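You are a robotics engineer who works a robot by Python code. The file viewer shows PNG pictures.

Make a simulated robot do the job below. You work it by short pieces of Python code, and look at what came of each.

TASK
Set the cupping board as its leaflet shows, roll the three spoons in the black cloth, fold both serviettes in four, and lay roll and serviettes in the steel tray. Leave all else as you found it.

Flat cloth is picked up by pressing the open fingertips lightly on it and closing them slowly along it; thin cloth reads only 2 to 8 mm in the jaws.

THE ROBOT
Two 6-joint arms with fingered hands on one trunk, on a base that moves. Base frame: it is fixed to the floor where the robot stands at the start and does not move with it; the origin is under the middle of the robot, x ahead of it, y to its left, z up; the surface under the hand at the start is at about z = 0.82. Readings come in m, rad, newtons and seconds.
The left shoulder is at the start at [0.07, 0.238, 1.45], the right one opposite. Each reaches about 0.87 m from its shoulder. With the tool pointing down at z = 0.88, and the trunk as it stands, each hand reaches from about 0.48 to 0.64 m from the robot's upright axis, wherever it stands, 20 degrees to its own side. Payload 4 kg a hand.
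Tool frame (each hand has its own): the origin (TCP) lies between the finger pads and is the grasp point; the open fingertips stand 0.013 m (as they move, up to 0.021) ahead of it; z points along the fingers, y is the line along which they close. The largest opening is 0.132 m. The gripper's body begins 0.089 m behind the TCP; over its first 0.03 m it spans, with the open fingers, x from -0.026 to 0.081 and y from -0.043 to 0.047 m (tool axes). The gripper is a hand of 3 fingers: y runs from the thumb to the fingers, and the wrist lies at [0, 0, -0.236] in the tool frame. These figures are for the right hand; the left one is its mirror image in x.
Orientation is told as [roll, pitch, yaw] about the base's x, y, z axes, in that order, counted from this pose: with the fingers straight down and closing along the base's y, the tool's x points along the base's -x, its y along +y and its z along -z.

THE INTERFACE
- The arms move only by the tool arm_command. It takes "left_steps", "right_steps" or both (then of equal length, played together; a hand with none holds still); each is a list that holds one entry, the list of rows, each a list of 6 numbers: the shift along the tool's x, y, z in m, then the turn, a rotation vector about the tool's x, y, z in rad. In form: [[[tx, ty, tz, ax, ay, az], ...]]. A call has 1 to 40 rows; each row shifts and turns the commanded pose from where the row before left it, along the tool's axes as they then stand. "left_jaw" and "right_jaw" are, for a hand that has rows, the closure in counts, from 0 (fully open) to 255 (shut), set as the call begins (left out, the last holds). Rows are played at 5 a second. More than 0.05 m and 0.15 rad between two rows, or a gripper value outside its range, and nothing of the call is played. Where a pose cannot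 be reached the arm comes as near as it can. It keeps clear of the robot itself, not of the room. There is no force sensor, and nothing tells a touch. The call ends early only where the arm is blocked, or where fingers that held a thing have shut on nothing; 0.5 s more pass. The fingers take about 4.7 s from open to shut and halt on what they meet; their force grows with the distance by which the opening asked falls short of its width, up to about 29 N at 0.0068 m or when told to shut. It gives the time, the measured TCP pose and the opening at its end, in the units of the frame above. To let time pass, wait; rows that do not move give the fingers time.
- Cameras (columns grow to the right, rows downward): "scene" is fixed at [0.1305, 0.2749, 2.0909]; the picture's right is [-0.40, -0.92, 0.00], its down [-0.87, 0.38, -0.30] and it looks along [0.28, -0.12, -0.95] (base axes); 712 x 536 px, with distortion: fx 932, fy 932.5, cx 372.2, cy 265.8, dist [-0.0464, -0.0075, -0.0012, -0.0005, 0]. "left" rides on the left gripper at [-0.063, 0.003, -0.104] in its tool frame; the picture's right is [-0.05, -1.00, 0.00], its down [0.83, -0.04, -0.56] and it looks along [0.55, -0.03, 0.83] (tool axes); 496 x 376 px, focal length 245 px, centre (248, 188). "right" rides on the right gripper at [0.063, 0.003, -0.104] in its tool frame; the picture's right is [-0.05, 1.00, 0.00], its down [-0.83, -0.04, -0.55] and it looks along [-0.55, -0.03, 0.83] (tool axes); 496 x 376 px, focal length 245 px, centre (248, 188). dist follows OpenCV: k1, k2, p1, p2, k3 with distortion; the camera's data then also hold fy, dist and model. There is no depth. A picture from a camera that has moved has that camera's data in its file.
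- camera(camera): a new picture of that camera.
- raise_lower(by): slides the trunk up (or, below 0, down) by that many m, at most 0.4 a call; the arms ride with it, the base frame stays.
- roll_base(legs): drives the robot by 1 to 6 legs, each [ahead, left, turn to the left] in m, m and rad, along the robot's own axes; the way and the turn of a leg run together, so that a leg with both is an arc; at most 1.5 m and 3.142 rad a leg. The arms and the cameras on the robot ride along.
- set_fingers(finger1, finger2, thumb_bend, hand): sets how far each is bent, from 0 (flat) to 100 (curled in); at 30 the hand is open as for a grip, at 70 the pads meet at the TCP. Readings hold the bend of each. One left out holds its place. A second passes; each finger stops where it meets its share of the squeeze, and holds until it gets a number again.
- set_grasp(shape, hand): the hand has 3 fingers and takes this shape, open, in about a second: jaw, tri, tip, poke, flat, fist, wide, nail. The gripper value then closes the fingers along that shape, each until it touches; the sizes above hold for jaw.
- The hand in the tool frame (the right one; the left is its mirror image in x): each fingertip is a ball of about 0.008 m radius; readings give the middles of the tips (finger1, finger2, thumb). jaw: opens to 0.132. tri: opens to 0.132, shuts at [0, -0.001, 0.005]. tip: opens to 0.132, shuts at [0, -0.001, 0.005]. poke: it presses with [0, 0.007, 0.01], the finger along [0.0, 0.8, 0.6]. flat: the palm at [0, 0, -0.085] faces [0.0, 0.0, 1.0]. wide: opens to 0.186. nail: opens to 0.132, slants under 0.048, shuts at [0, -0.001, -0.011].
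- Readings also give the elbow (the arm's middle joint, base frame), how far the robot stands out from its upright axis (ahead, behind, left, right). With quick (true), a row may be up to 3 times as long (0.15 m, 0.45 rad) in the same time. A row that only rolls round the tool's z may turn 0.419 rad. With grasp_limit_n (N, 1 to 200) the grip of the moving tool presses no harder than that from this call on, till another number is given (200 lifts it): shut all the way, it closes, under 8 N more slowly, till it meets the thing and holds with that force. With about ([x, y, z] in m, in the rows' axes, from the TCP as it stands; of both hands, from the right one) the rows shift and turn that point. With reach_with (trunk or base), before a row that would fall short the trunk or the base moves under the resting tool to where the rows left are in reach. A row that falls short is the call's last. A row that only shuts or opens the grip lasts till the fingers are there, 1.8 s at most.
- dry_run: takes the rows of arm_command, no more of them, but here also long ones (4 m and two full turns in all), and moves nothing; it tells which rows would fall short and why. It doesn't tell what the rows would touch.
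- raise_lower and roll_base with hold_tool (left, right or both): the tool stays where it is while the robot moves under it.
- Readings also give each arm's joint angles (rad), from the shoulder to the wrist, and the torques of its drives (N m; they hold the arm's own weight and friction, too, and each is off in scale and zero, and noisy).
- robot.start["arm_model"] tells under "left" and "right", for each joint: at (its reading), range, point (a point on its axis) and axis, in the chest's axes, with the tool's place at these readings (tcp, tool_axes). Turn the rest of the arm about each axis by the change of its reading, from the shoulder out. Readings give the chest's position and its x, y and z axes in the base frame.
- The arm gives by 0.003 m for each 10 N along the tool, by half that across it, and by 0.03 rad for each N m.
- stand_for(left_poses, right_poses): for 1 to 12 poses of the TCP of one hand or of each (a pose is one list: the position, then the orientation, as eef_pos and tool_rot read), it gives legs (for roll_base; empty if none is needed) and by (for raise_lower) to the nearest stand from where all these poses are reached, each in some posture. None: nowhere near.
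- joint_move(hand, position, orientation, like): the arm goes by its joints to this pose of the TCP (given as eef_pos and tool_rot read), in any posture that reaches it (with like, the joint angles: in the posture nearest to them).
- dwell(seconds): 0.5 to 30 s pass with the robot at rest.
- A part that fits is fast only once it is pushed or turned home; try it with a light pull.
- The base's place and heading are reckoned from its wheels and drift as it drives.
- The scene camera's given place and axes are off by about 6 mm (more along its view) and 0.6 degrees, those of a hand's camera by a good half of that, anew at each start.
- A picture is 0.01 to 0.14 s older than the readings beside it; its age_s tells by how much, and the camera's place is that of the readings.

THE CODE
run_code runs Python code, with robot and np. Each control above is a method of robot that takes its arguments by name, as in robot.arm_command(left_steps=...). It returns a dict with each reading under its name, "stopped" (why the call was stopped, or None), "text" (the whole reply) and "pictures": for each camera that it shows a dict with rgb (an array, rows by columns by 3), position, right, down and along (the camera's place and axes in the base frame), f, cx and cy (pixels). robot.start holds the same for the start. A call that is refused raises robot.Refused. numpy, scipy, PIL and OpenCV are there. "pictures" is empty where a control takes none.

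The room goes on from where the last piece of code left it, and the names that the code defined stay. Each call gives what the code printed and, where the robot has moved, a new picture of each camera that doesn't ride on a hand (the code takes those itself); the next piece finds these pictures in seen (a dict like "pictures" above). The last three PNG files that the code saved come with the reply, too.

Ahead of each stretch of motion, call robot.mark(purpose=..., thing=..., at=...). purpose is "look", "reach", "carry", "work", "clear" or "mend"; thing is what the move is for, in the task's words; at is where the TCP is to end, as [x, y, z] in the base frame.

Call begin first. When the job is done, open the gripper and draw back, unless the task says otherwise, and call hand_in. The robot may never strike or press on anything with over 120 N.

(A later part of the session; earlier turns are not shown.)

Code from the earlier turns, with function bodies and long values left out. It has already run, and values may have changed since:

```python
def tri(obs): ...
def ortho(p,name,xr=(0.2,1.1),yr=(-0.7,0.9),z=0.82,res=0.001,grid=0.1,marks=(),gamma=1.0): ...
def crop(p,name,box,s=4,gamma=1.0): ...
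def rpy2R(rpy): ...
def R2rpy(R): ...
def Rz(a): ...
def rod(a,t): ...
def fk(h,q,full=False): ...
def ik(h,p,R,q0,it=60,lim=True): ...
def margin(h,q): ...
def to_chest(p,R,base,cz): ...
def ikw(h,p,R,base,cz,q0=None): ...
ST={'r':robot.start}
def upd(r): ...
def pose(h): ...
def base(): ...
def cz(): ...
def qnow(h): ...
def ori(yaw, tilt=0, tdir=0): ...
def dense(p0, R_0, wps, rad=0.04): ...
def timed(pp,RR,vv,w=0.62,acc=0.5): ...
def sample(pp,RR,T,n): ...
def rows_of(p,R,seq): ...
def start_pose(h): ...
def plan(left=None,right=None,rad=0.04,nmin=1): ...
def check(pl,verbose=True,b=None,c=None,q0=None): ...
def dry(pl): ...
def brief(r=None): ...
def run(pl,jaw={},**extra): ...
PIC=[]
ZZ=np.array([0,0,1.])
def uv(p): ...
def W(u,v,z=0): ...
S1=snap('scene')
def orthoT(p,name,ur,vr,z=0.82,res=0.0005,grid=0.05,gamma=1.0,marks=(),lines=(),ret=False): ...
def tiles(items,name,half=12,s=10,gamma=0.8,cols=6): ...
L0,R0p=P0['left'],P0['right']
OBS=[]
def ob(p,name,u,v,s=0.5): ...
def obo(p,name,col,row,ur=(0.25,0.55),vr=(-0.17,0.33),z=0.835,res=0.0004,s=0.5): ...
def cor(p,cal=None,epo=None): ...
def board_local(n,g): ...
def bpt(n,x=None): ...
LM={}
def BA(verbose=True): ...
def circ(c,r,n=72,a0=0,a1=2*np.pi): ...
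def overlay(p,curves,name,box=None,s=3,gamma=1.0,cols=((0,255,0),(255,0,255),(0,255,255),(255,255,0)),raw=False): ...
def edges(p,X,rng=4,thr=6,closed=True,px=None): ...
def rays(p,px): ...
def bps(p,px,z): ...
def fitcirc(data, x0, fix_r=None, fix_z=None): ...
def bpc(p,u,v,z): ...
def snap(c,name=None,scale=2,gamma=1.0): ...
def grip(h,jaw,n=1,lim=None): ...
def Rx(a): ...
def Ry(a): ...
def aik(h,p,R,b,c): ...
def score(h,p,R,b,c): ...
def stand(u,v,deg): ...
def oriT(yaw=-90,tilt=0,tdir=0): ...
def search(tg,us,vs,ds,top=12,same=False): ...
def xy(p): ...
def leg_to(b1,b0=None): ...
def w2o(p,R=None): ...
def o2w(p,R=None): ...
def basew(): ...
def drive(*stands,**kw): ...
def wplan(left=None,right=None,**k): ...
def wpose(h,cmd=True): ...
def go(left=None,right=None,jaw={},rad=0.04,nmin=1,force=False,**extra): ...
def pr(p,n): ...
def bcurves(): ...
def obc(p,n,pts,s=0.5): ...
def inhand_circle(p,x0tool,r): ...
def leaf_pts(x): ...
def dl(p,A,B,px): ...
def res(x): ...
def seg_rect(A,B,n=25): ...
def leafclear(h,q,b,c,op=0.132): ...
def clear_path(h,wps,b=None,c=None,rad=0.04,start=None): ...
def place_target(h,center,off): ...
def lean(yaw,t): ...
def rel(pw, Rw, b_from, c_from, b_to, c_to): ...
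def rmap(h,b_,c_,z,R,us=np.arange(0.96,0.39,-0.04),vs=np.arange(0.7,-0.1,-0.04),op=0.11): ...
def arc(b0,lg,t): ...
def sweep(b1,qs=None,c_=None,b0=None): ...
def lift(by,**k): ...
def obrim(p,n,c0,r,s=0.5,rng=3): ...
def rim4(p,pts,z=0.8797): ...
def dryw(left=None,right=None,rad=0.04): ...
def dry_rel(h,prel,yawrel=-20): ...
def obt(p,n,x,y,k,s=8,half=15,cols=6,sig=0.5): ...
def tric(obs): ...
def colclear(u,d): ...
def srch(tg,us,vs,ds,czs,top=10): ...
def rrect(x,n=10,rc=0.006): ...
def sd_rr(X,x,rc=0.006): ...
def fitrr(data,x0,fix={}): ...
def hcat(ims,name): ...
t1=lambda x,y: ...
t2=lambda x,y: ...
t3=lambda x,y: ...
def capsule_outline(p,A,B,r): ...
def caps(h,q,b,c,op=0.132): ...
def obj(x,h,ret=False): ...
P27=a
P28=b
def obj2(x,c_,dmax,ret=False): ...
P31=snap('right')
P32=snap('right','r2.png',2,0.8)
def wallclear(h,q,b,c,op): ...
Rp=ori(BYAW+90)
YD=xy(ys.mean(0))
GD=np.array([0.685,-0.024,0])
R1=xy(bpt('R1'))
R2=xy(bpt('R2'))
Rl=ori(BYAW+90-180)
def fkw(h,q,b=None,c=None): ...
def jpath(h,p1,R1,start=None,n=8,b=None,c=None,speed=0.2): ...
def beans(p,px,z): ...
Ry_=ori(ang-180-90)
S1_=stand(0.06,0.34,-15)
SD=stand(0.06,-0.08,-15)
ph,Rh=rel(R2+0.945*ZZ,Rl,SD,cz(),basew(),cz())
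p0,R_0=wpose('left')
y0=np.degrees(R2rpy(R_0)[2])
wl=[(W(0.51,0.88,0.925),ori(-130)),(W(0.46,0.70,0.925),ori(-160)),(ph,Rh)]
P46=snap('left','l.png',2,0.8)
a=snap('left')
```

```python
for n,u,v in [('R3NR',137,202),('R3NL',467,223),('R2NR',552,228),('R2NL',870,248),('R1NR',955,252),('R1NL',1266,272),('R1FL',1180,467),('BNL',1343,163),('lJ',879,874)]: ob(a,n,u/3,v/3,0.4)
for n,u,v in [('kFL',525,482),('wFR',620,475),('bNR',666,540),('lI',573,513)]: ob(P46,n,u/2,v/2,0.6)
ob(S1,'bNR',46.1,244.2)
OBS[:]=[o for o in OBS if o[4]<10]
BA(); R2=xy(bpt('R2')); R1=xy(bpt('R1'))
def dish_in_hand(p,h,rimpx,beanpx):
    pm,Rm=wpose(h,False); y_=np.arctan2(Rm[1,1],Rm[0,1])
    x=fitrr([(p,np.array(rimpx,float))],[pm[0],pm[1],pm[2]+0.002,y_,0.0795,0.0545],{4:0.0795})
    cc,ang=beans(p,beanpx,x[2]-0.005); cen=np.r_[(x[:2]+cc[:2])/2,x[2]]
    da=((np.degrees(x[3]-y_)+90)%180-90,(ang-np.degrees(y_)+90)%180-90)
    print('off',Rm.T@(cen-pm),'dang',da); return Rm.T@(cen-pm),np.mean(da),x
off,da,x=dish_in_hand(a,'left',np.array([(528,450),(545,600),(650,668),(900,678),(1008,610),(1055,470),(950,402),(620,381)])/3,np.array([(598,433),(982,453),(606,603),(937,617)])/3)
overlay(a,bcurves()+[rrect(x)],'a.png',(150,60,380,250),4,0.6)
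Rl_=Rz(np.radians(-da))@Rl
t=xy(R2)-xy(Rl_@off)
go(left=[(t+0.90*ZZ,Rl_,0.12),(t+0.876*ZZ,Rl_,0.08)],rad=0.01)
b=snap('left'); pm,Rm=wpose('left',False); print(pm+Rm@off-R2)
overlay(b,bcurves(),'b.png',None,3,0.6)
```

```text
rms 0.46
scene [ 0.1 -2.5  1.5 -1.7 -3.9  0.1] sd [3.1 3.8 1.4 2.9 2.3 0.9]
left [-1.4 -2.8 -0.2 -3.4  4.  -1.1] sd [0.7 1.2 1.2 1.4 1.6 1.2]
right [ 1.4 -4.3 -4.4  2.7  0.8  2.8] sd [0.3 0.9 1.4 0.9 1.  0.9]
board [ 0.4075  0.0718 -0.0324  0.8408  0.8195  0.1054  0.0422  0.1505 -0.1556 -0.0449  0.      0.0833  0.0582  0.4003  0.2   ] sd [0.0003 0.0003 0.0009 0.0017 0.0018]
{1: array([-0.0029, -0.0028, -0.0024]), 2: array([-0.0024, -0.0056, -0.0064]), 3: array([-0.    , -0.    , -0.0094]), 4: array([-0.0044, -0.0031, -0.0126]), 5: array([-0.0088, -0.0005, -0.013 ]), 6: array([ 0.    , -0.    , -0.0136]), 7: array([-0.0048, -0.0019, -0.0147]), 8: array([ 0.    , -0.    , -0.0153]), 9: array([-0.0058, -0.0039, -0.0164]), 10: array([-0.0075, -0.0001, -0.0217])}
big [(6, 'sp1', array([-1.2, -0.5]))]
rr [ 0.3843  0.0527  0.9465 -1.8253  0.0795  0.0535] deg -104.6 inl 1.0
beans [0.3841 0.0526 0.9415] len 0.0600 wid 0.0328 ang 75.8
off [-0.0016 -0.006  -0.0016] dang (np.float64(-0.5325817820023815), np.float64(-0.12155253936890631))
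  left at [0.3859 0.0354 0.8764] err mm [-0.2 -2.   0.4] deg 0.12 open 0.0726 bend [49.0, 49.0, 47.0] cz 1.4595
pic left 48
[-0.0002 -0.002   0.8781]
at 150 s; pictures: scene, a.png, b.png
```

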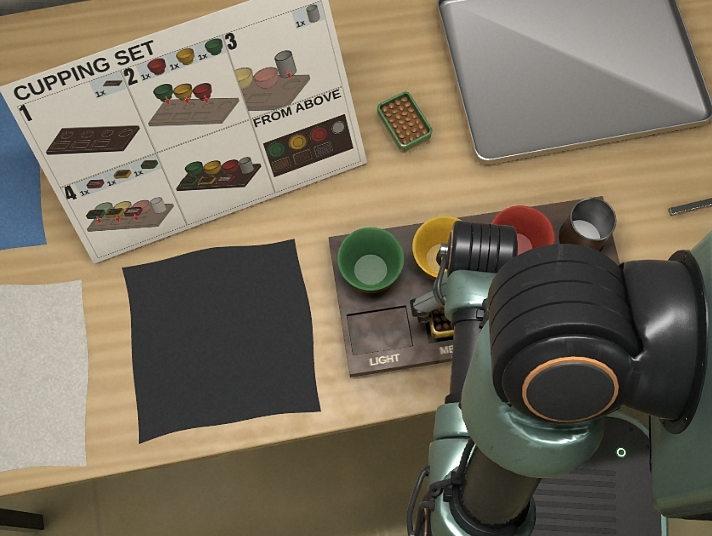

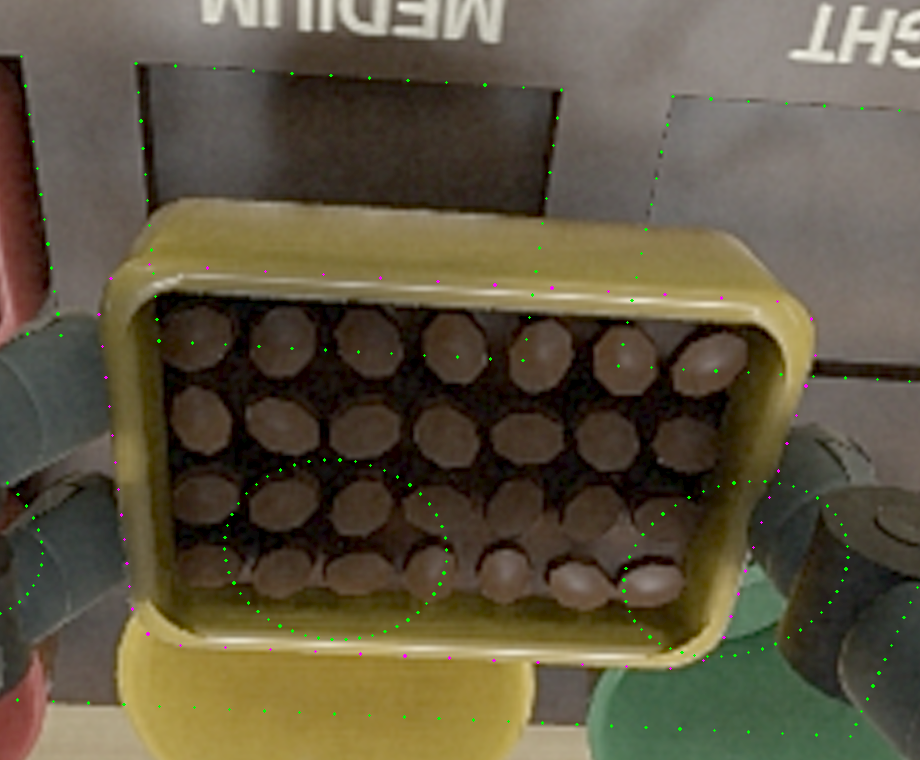

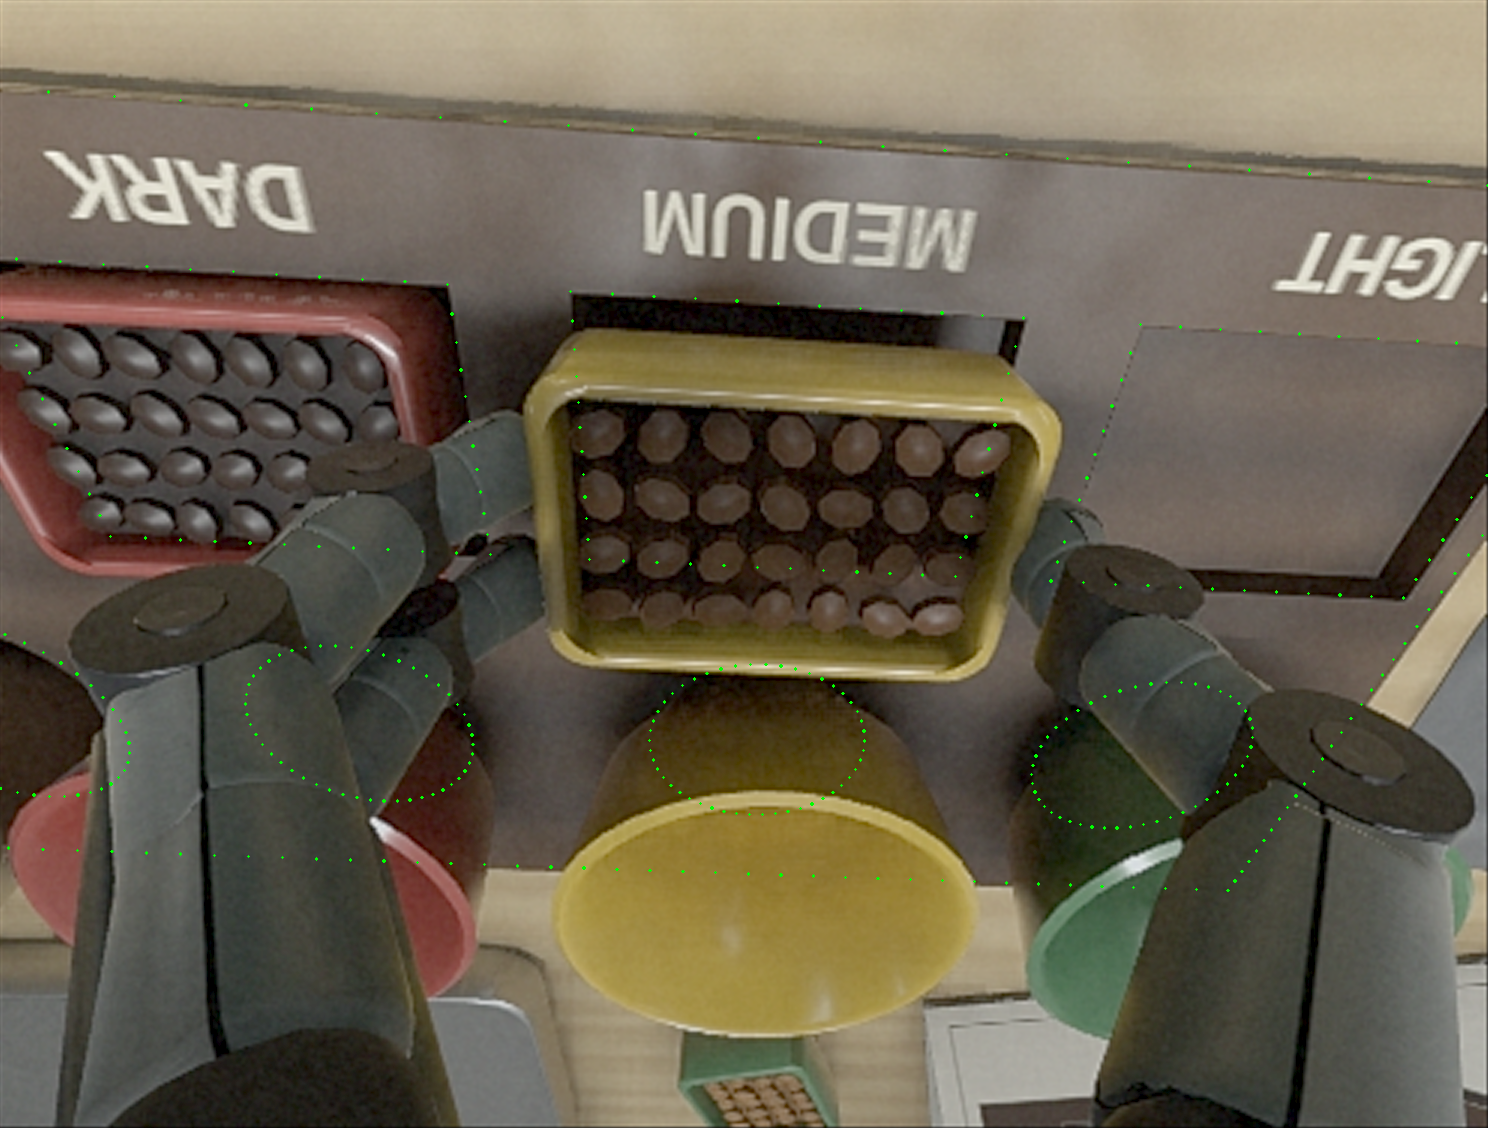

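```python
t=place_target('left',R2,off); print(t-R2)
go(left=[(t+0.870*ZZ,Rl_,0.02),(t+0.8562*ZZ,Rl_,0.03)],rad=0.002)
b=snap('left'); pm,Rm=wpose('left',False); print(pm+Rm@off-R2)
overlay(b,bcurves()+[rrect([R2[0],R2[1],0.8576,np.radians(75.57),0.0795,0.054])],'a.png',(130,70,380,250),4,0.6)
```

```text
[ 0.0003 -0.0042  0.    ]
  left at [0.3859 0.0374 0.8572] err mm [-0.4 -2.   1. ] deg 0.12 open 0.0726 bend [49.0, 49.0, 47.0] cz 1.4595
pic left 49
[-0.0002  0.      0.8589]
at 151 s; pictures: scene, a.png
```

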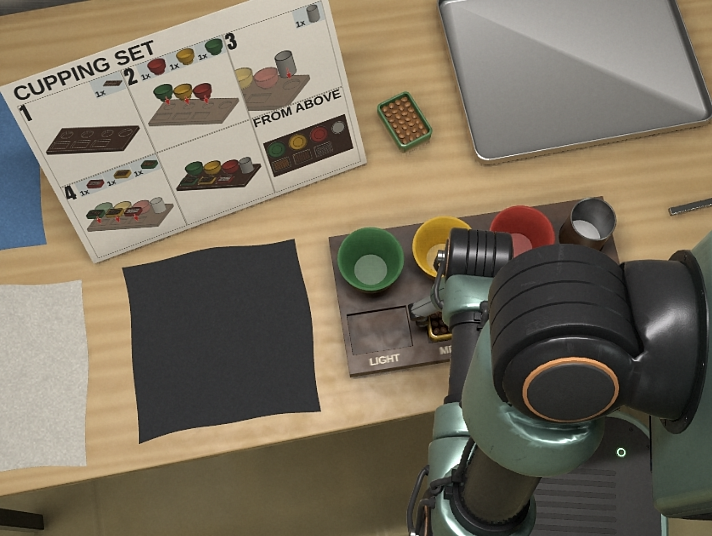

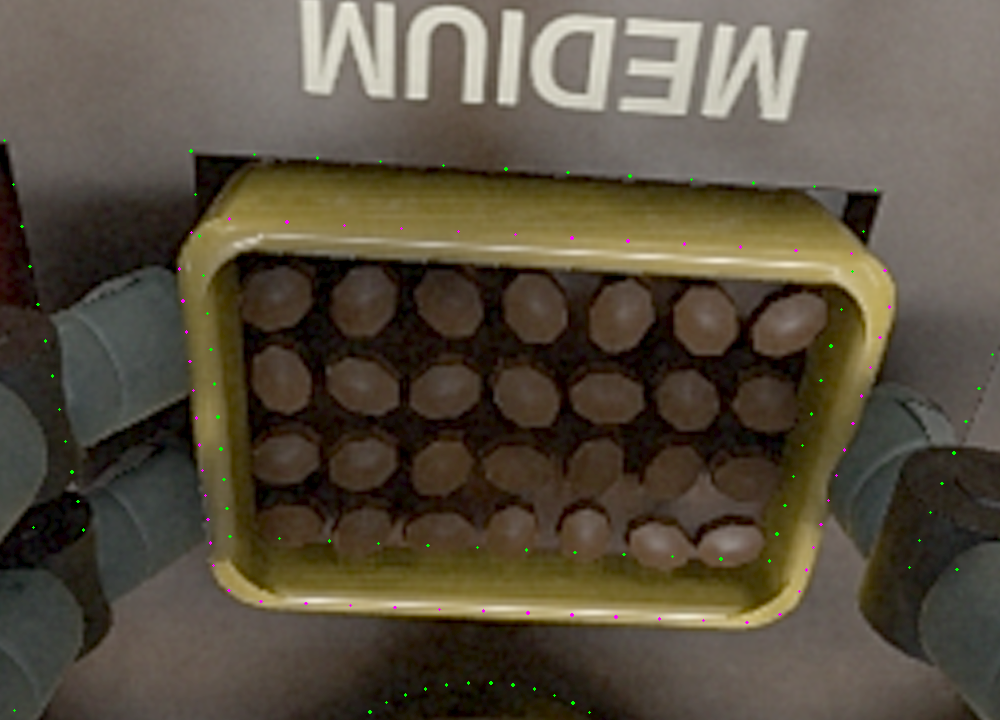

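```python
robot.mark(purpose='clear',thing='yellow dish',at=list(t+0.93*ZZ))
r=upd(robot.set_fingers(finger1=46,finger2=46,thumb_bend=42,hand='left')); print(r['left_bend'],r['left_fingertips'])
b=snap('left')
overlay(b,bcurves()+[rrect([R2[0],R2[1],0.8576,np.radians(75.57),0.0795,0.054])],'a.png',(130,70,380,250),4,0.6)
```

```text
[46.0, 46.0, 43.0] [[-0.012, 0.0471, 0.0046], [0.012, 0.0482, 0.0052], [-0.0005, -0.056, 0.0034]]
pic left 50
at 153 s; pictures: scene, a.png
```

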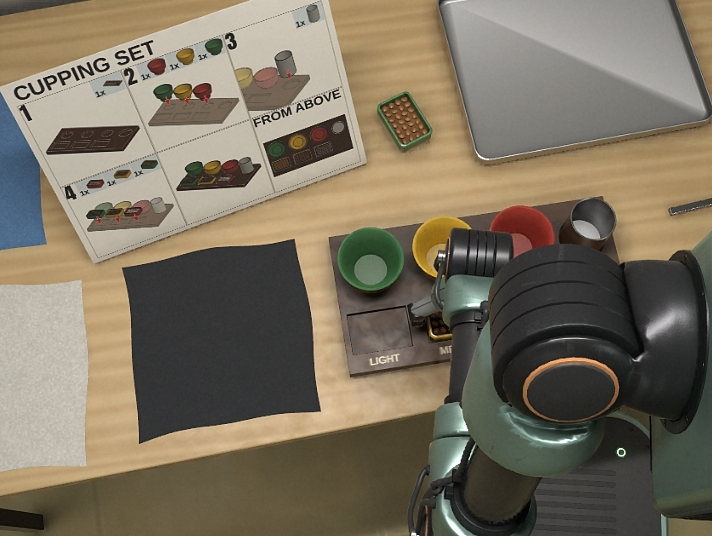

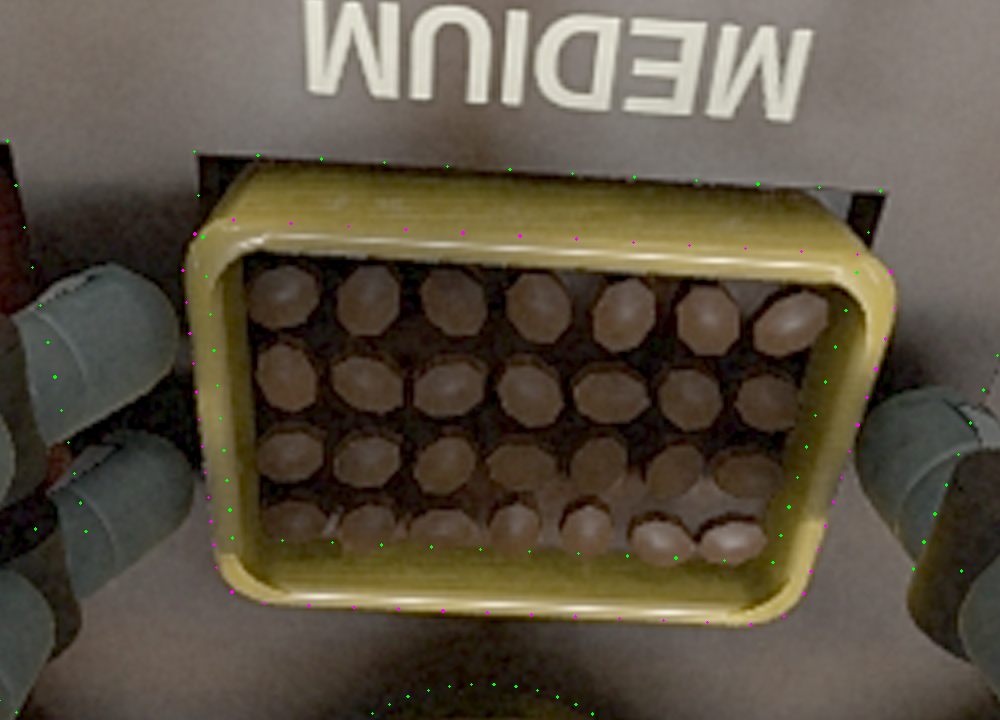

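```python
GD=np.array([0.6852,-0.024,0]); Rg=ori(5.3-90)
p0=wpose('left')[0]
wp=[(xy(p0)+0.94*ZZ,None,0.12),(W(0.56,0.115,0.94),ori(-115)),(GD+[-0.005,-0.005,0.895],Rg,0.15)]
clear_path('left',wp+[(GD+0.844*ZZ,Rg)],rad=0.025)
robot.mark(purpose='reach',thing='green dish',at=list(GD+0.844*ZZ))
go(left=wp,rad=0.025)
a=snap('left'); overlay(a,[rrect([GD[0],GD[1],0.845,np.radians(5.3),0.0795,0.054])],'a.png',None,2,0.8)
```

```text
left rows 21 min margin 0.25 leaflet clearance (0.031, 'hand', array([ 0.685, -0.024,  0.844]))
  left at [ 0.6867 -0.0174  0.8954] err mm [ 0.4 -2.2  0.4] deg 0.27 open 0.0889 bend [46.0, 46.0, 43.0] cz 1.4595
pic left 51
at 157 s; pictures: scene, a.png
```

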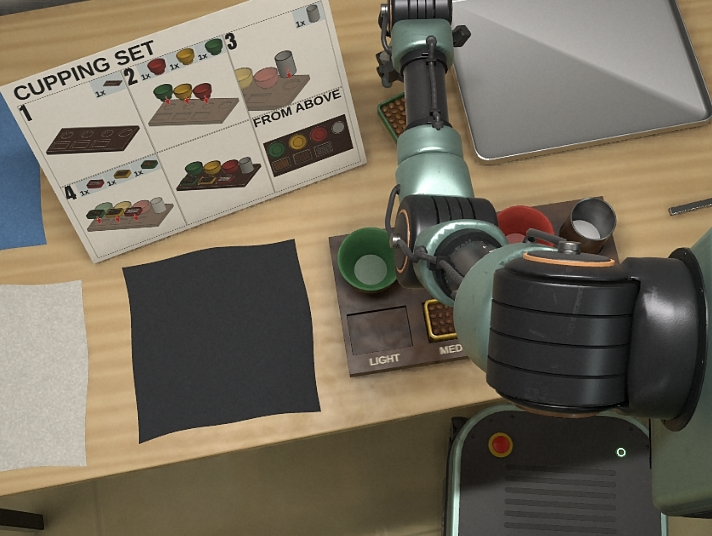

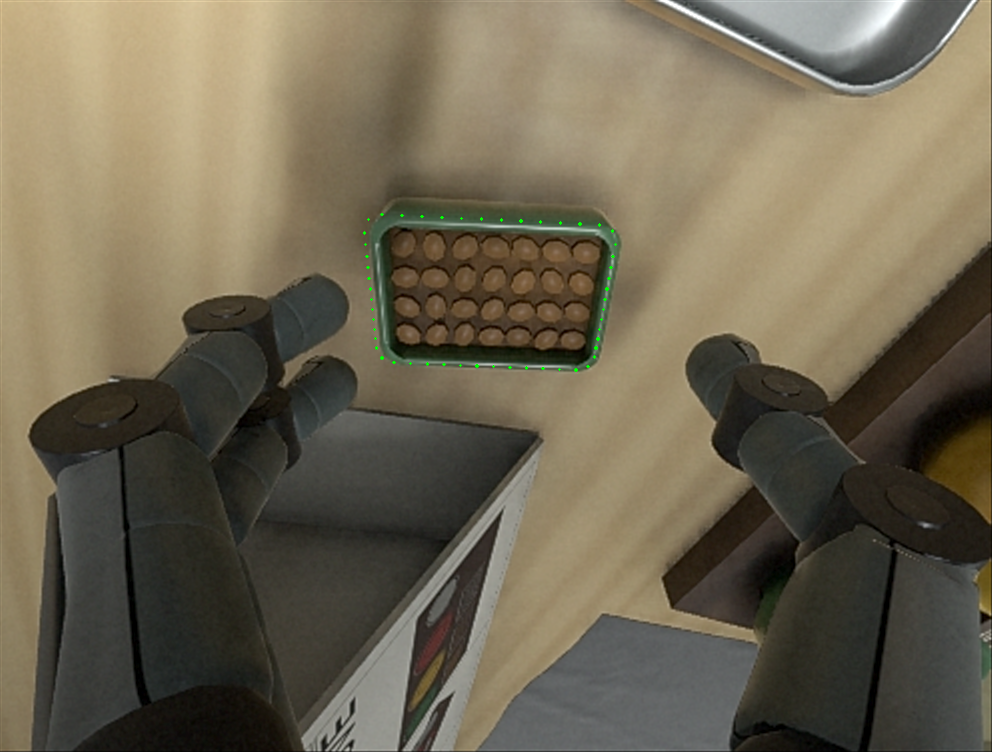

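```python
cc,ang=beans(a,np.array([(403,243),(587,252),(408,335),(573,340)])/2,0.84)
GD=xy(cc); Rg=ori(ang-180-90 if ang>90 else ang+180-90); print(np.degrees(R2rpy(Rg)))
pm,_=wpose('left',False); e=xy(wpose('left')[0]-pm)
go(left=[(GD+e+0.872*ZZ,Rg,0.06),(GD+e+0.8435*ZZ,Rg,0.05)],rad=0.005,jaw={'left':58})
print(wpose('left',False)[0]-GD)
grip('left',255,1,lim=10)
if ST['r']['left_opening']>0.081: grip('left',255,1)
assert 0.07<ST['r']['left_opening']<0.081
robot.mark(purpose='carry',thing='green dish',at=list(R1+0.856*ZZ))
wp=[(GD+[-0.005,-0.003,0.94],Rg,0.12),(W(0.52,0.15,0.945),ori(-55)),(R1+0.935*ZZ,Rp),(R1+0.882*ZZ,Rp,0.1)]
clear_path('left',wp,rad=0.025)
go(left=wp,rad=0.025)
a=snap('left'); overlay(a,bcurves(),'a.png',None,3,0.6)
```

```text
beans [ 0.6835 -0.0237  0.84  ] len 0.0608 wid 0.0340 ang -174.4
[  0.       0.     -84.3645]
  left at [ 0.6893 -0.0095  0.8433] err mm [ 0.1 -1.8 -0.2] deg 0.26 open 0.0986 bend [39.0, 39.0, 41.0] cz 1.4595
[-0.0002  0.0003  0.8433]
 grip left t 160.7 open 0.0744 bend [48.0, 48.0, 47.0] tips [[-0.0118, 0.0438, 0.0052], [0.0116, 0.0435, 0.0059], [-0.0001, -0.0486, 0.0045]] None
left rows 17 min margin 0.28 leaflet clearance (0.011, 'f1', array([ 0.621, -0.002,  0.942]))
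  left at [0.4099 0.1443 0.8822] err mm [-0.  -1.9  0.2] deg 0.20 open 0.0737 bend [48.0, 48.0, 47.0] cz 1.4595
pic left 52
at 165 s; pictures: scene, a.png
```

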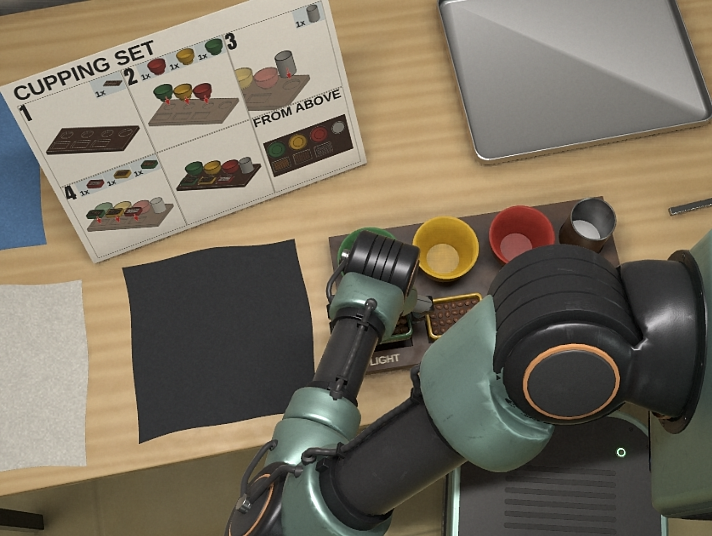

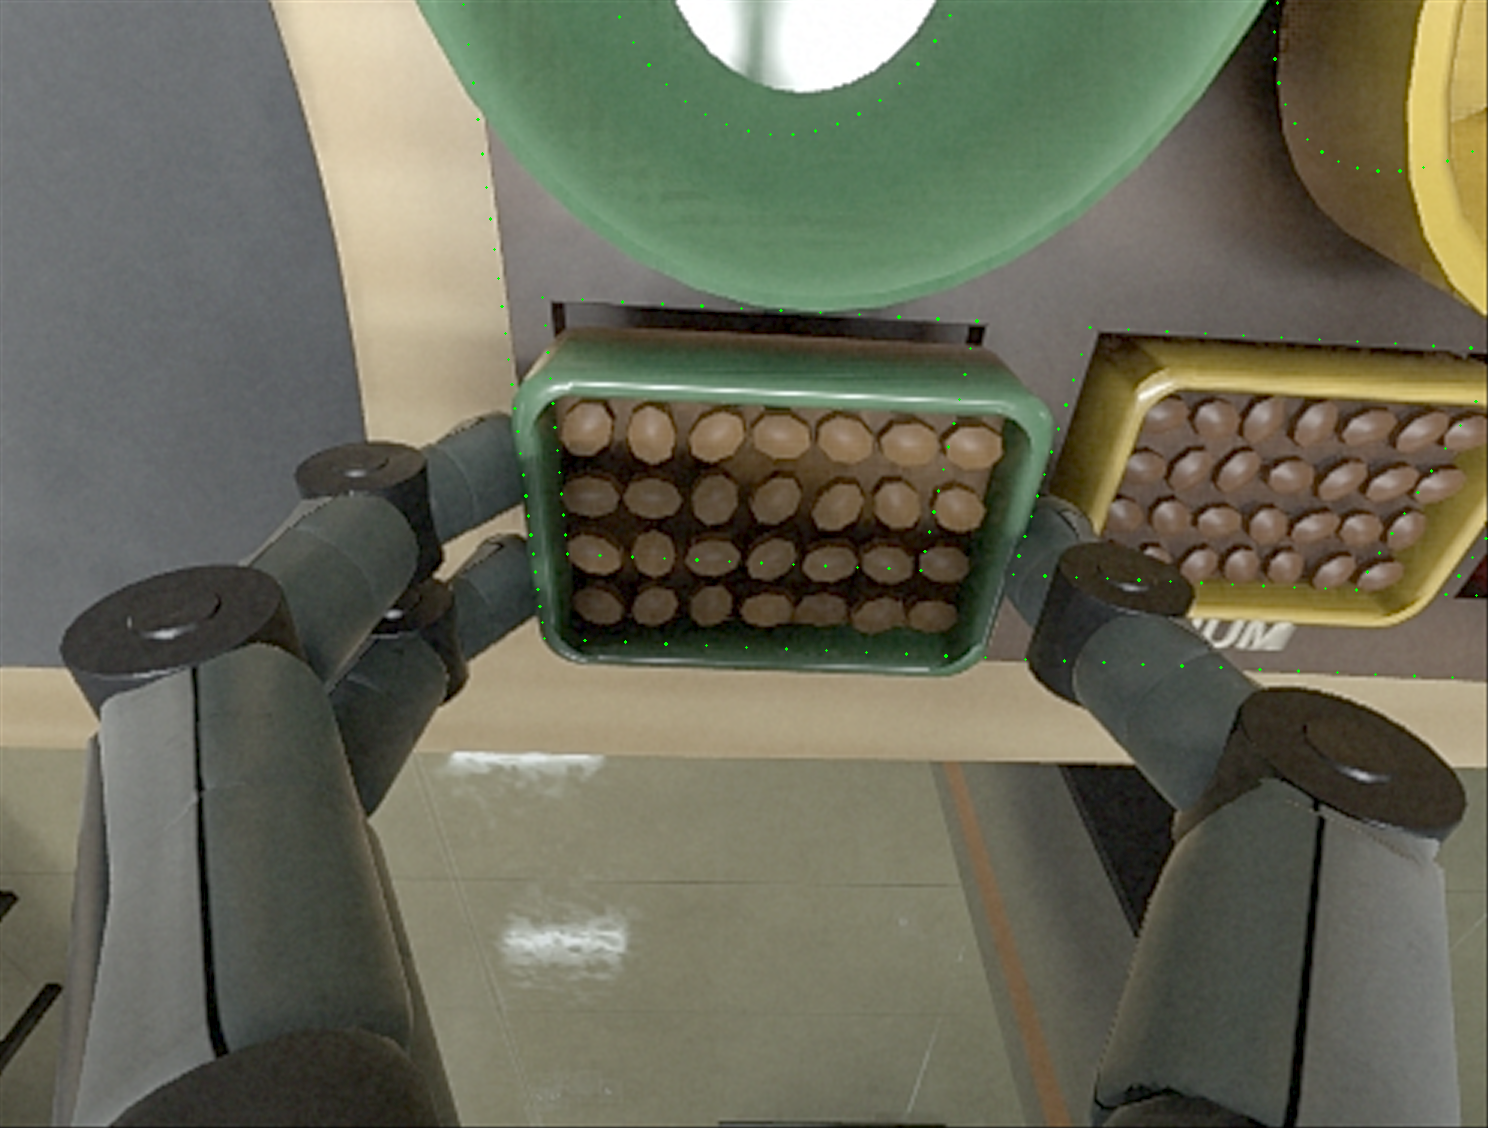

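```python
for n,u,v in [('R1FL',551,301),('R1FR',986,325),('R2FL',1099,332)]: ob(a,n,u/3,v/3,0.3)
for n,u,v in [('R3NL',447,286),('R2NR',572,293),('R2NL',1026,319),('R1NR',1143,326),('R1FL',1405,599)]: ob(PIC[48],n,u/3,v/3,0.4)
BA(); R1=xy(bpt('R1'))
off,da,x=dish_in_hand(a,'left',np.array([(517,450),(535,600),(650,665),(900,676),(1000,600),(1048,470),(950,398),(620,378)])/3,np.array([(587,428),(971,445),(597,605),(931,614)])/3)
Rl_=Rz(np.radians(-da))@Rp
pm,Rm=wpose('left',False); t=R1-xy(Rl_@off)+xy(wpose('left')[0]-pm); print(t-R1)
go(left=[(t+0.872*ZZ,Rl_,0.04),(t+0.8558*ZZ,Rl_,0.03)],rad=0.002)
b=snap('left'); pm,Rm=wpose('left',False); print(pm+Rm@off-R1)
overlay(b,bcurves()+[rrect([R1[0],R1[1],0.8576,np.radians(75.57),0.0795,0.054])],'a.png',(130,70,400,250),4,0.6)
```

```text
rms 0.5
scene [-1.7 -1.7  1.8 -2.4 -5.2  0.3] sd [3.  3.7 1.3 2.8 2.2 0.9]
left [-2.8 -3.3 -0.3 -2.   1.5 -1.4] sd [0.2 0.8 1.1 1.  0.9 1.2]
right [ 1.3 -4.1 -4.7  2.5  0.5  2.5] sd [0.3 0.8 1.1 0.9 1.  0.9]
board [ 0.4075  0.072  -0.0323  0.841   0.8197  0.1054  0.0422  0.1506 -0.1557 -0.0449 -0.      0.0833  0.0582  0.4003  0.2   ] sd [0.0002 0.0002 0.0008 0.0014 0.0015]
{1: array([-0.0029, -0.0026, -0.002 ]), 2: array([-0.0025, -0.0054, -0.006 ]), 3: array([-0.    , -0.    , -0.0088]), 4: array([-0.0044, -0.003 , -0.012 ]), 5: array([-0.0087, -0.0004, -0.0126]), 6: array([ 0.    , -0.    , -0.0133]), 7: array([-0.0048, -0.0017, -0.0143]), 8: array([-0.    , -0.    , -0.0152]), 9: array([-0.0056, -0.0034, -0.0165]), 10: array([-0.0072,  0.001 , -0.0222])}
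big [(6, 'sp1', array([-1.4, -0.7]))]
rr [0.4107 0.1365 0.8842 1.3093 0.0795 0.0532] deg 75.0 inl 1.0
beans [0.4109 0.1367 0.8792] len 0.0599 wid 0.0336 ang -103.7
off [-0.0031 -0.     -0.002 ] dang (np.float64(-0.7076852863328469), np.float64(0.5970893584697592))
[-0.0029  0.0027  0.    ]
  left at [0.4066 0.1466 0.8566] err mm [ 0.  -1.6  0.8] deg 0.21 open 0.0737 bend [48.0, 48.0, 47.0] cz 1.4595
pic left 53
[0.0001 0.0003 0.8586]
at 166 s; pictures: scene, a.png
```

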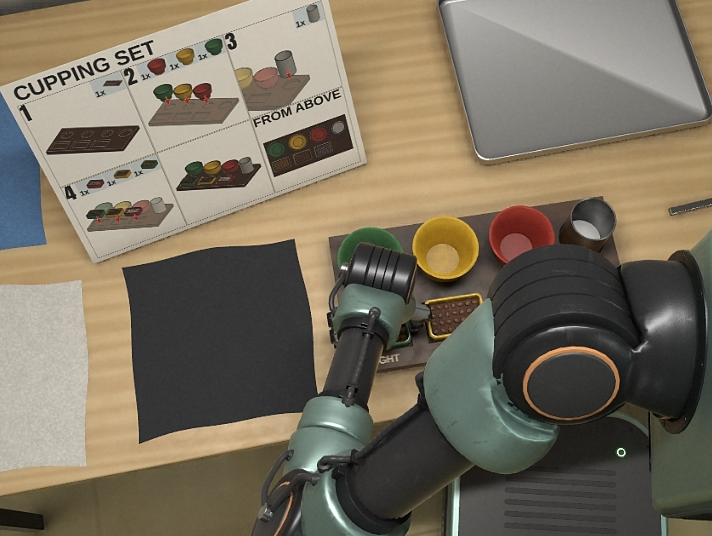

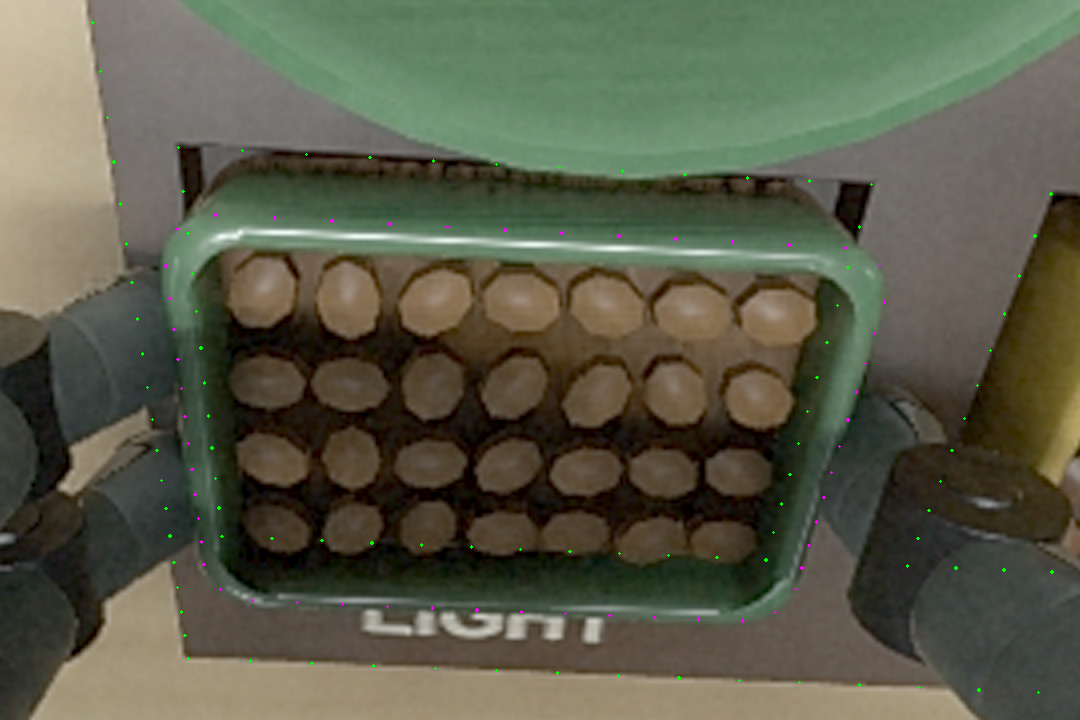

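```python
ims=[overlay(P32,[],None,(400,90,496,190),5,0.7),overlay(P28,[],None,(235,235,335,295),7,0.7),overlay(PIC[1],[],None,(260,150,320,200),8,0.7)]
hcat(ims,'a.png')
ims=[overlay(PIC[6],[],None,(400,95,470,175),7,0.7),overlay(P32,[],None,(225,185,320,235),7,0.7),overlay(PIC[12],[],None,(250,310,320,376),7,0.7)]
hcat(ims,'b.png')
ims=[overlay(PIC[11],[],None,(250,290,310,376),8,0.7),overlay(R0p,[],None,(0,25,80,100),8,0.7),overlay(PIC[40],[],None,(0,180,90,240),5,0.7)]
hcat(ims,'c.png')
```

```text
at 166 s; pictures: a.png, b.png, c.png
```

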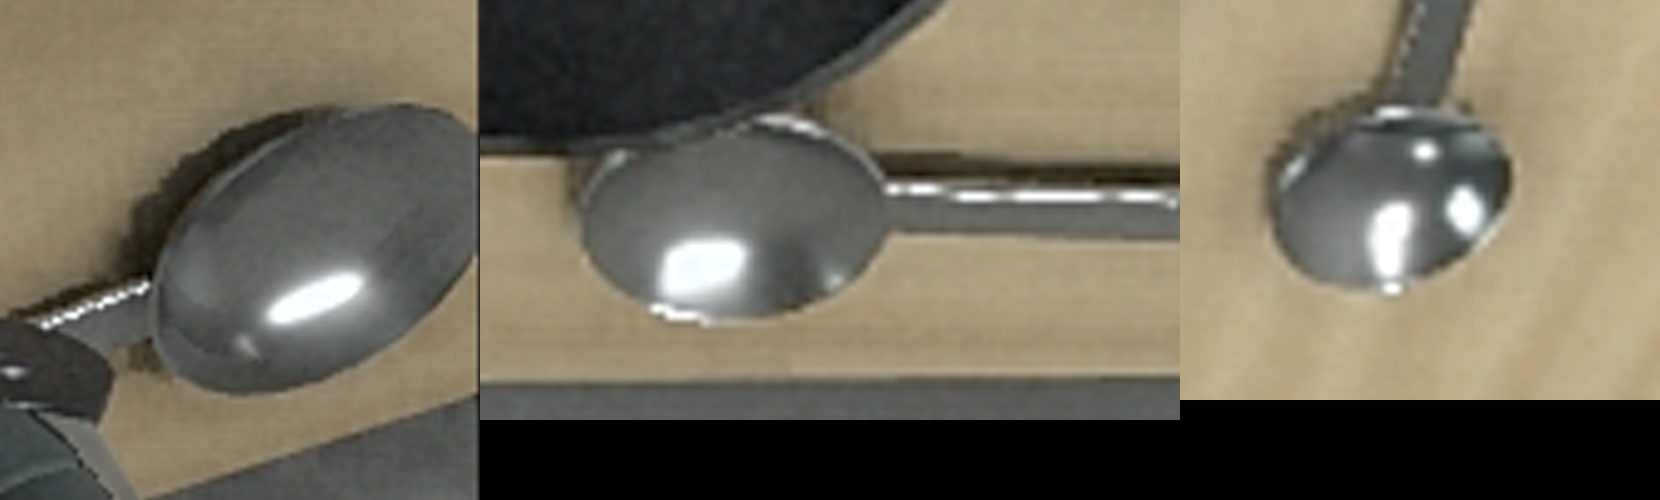

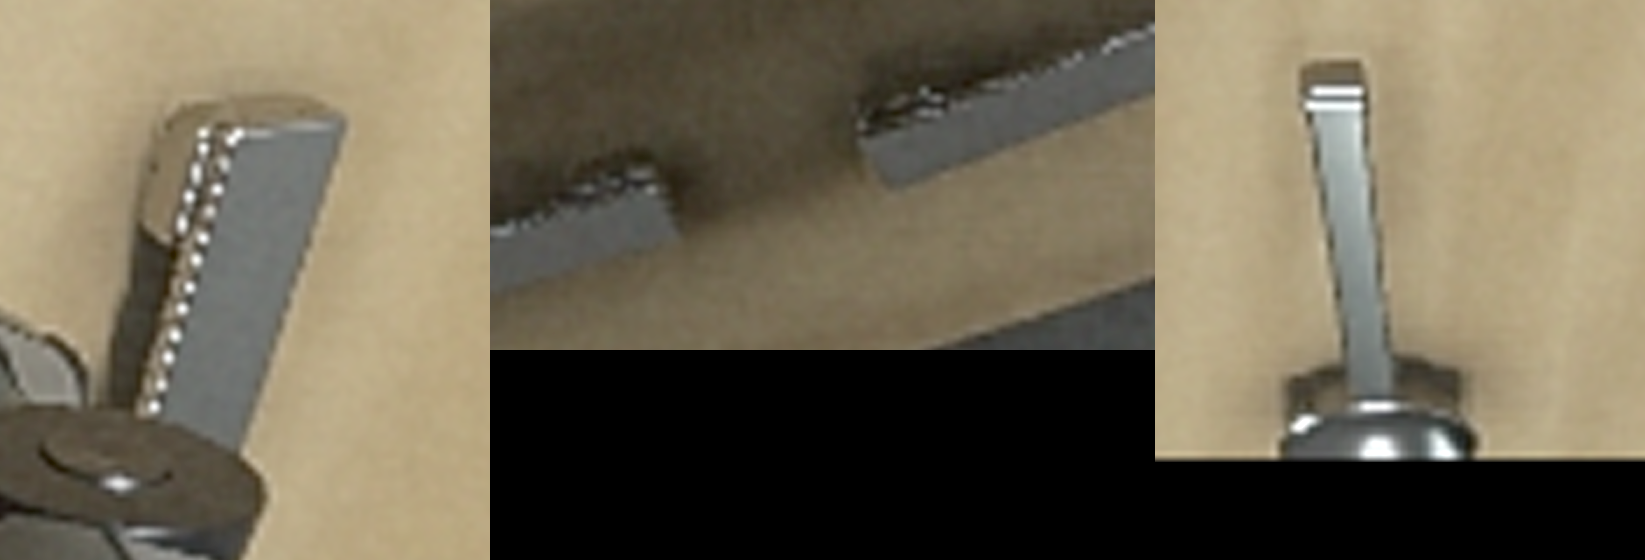

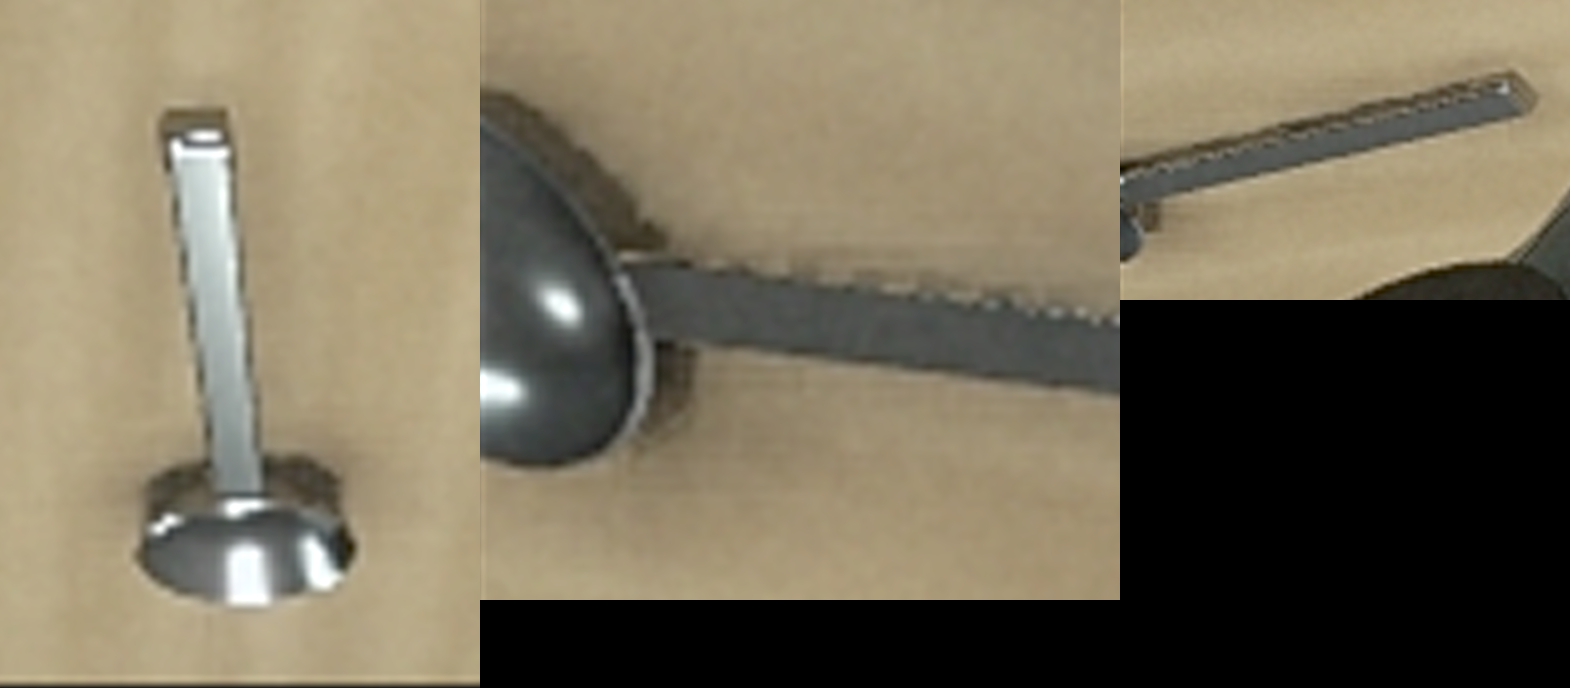

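```python
ims=[overlay(P31,[],None,(150,55,380,180),6,0.7)]
hcat(ims,'a.png')
print('sp1',LM['sp1'],uv(LM['sp1']))
def rimfit(data,x0):
    x=fitcirc(data,x0); return x
b1=rimfit([(PIC[1],np.array([(1272,185),(1512,170),(1390,104),(1385,294)])/8+[260-1180/8,150]),(PIC[11],np.array([(136,550),(357,548),(245,495),(248,606)])/8+[250,290])],[0.385,-0.46,0.83,0.022]); print(uv(b1))
b3=rimfit([(P28,np.array([(581,215),(889,205),(730,324),(790,118)])/7+[235-480/7,235]),(P27,np.array([(721,690),(828,688),(775,731),(775,650)])/3),(P31,np.array([(318,313),(370,320),(343,292),(349,338)])/2)],[0.83,-0.57,0.83,0.022]); print(uv(b3))
b2=rimfit([(P32,np.array([(152,320),(390,102),(245,395),(250,165),(430,300)])/5+[400,90]),(P31,np.array([(678,170),(742,155),(715,131),(705,196)])/2)],[0.9,-0.27,0.83,0.022]); print(uv(b2))
e2=tric([(P32,225+(872-490)/7,185+162/7),(P31,531/2,247/2)]); e3=tric([(P32,225+(671-490)/7,185+212/7),(P31,498/2,258/2)])
print(e2,uv(e2[0]),e3,uv(e3[0]))
```

```text
sp1 [ 0.4041 -0.3239  0.8253] [ 0.4649 -0.2282]
fit [ 0.381  -0.4623  0.828   0.023 ] inl 0.75
[ 0.4725 -0.3683]
fit [ 0.8316 -0.5655  0.8304  0.0217] inl 0.83
[ 0.9347 -0.3709]
fit [ 0.9049 -0.2698  0.8296  0.0219] inl 0.89
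[ 0.9419 -0.0664]
(array([ 0.8778, -0.4062,  0.8284]), [np.float64(0.0007), np.float64(0.0007)]) [ 0.9452 -0.2054] (array([ 0.8703, -0.4318,  0.8268]), [np.float64(0.0001), np.float64(0.0001)]) [ 0.9434 -0.2321]
at 166 s; pictures: a.png
```

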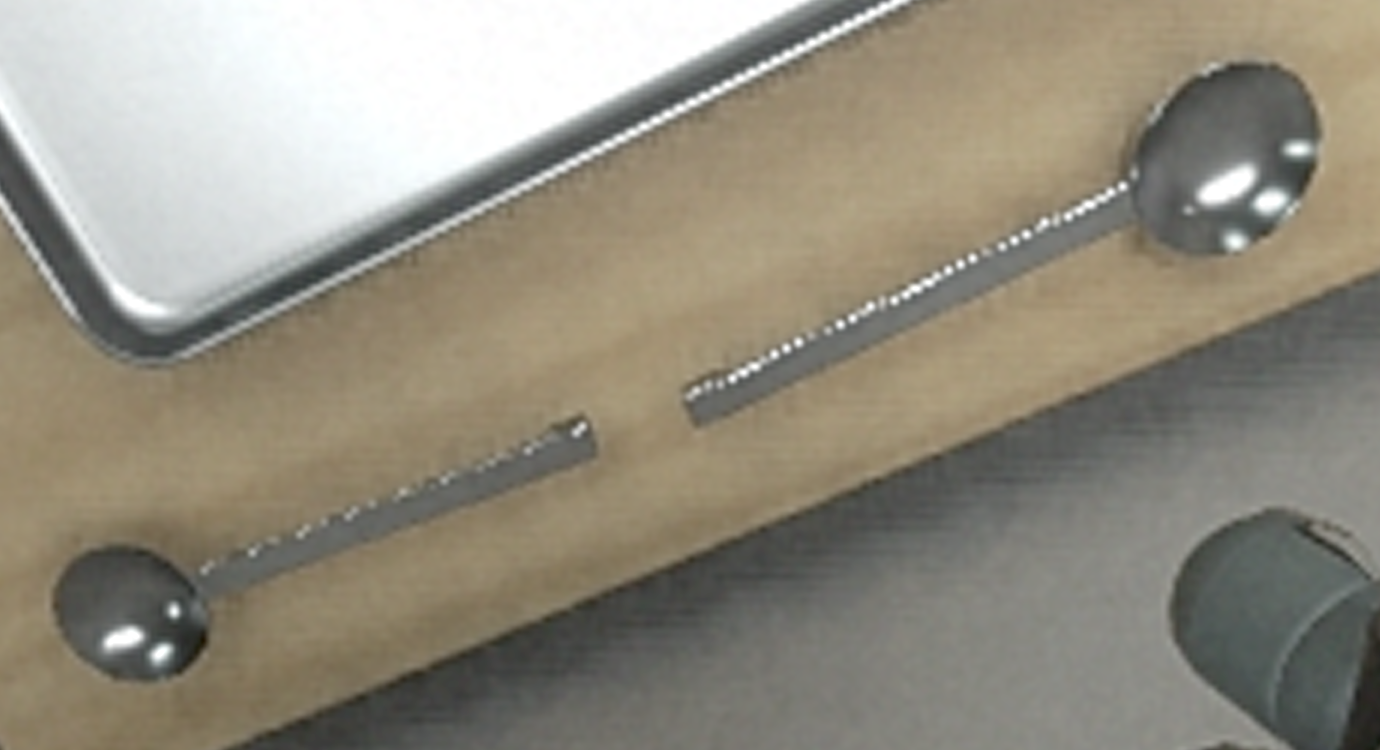

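```python
SP={1:(W(0.465,-0.228),W(0.4725,-0.368)),2:(W(0.945,-0.2054),W(0.9419,-0.0664)),3:(W(0.9434,-0.2321),W(0.9347,-0.3709))}
def spoon_grip(e,b,d=0.045):
    t=(xy(e)-xy(b)); t/=np.linalg.norm(t); return xy(b)+t*d,np.degrees(np.arctan2(t[1],t[0]))
g1,a1=spoon_grip(*SP[1]); Rs=ori(a1-180); print(uv(g1),a1)
SS1=stand(0.04,-0.06,2)
ph,Rh=rel(g1+0.885*ZZ,Rs,SS1,cz(),basew(),cz()); print(uv(ph),score('right',g1+0.833*ZZ,Rs,SS1,cz()))
def relpose(x,y,dz,yaw,tilt=0,tdir=0,b=None,c=None):
    b=basew() if b is None else b; c=cz() if c is None else c; hd=np.degrees(b[2])
    return Rz(b[2])@np.array([x,y,0])+[b[0],b[1],c+dz],ori(yaw+hd,tilt,tdir+hd)
LP=relpose(0.33,0.42,-0.36,-70,34,45); print(uv(LP[0]),aik('left',*LP,basew(),cz()))
p0=wpose('left')[0]
wl=[(xy(p0)+0.94*ZZ,None,0.12),(W(0.39,0.235,1.02),ori(-55,16,10)),LP]
wr=[(W(0.3,-0.42,0.95),ori(-95)),(ph,Rh)]
def safe(h,wp,minc=0.03,**k):
    b=k.get('b'); b=basew() if b is None else b; c=k.get('c') or cz()
    d=dense(*(k.get('start') or wpose(h)),wp,k.get('rad',0.04)); T=timed(*d); seq=sample(d[0],d[1],T,int(T[-1]/0.2)+1); cl=[];mg=9
    for p,R in seq:
        q=aik(h,p,R,b,c); assert q is not None,('unreachable',uv(p),p[2])
        mg=min(mg,margin(h,q).min()); cl.append((*leafclear(h,q,b,c,k.get('op',0.132)),uv(p).round(3).tolist()))
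    print(h,'rows',len(seq),'margin %.2f'%mg,'leaflet',min(cl)); assert min(cl)[0]>=minc and mg>0
safe('left',wl,rad=0.03); safe('right',wr,rad=0.03); dryw(left=wl,right=wr,rad=0.03)
sweep(SS1,{'left':aik('left',*LP,basew(),cz()),'right':aik('right',ph,Rh,basew(),cz())})
```

```text
[ 0.4701 -0.3231] 80.4964855011259
[ 0.4048 -0.4482] 0.2746112195769855
[0.4909 0.2503] None
Traceback (most recent call last):
  File "code90", line 22, in <module>
    safe('left',wl,rad=0.03); safe('right',wr,rad=0.03); dryw(left=wl,right=wr,rad=0.03)
    ~~~~^^^^^^^^^^^^^^^^^^^^
  File "code90", line 19, in safe
    q=aik(h,p,R,b,c); assert q is not None,('unreachable',uv(p),p[2])
                             ^^^^^^^^^^^^^
AssertionError: ('unreachable', array([0.3839, 0.2328]), np.float64(1.0000672625893874))
at 166 s; pictures: none, as the robot has not moved
```

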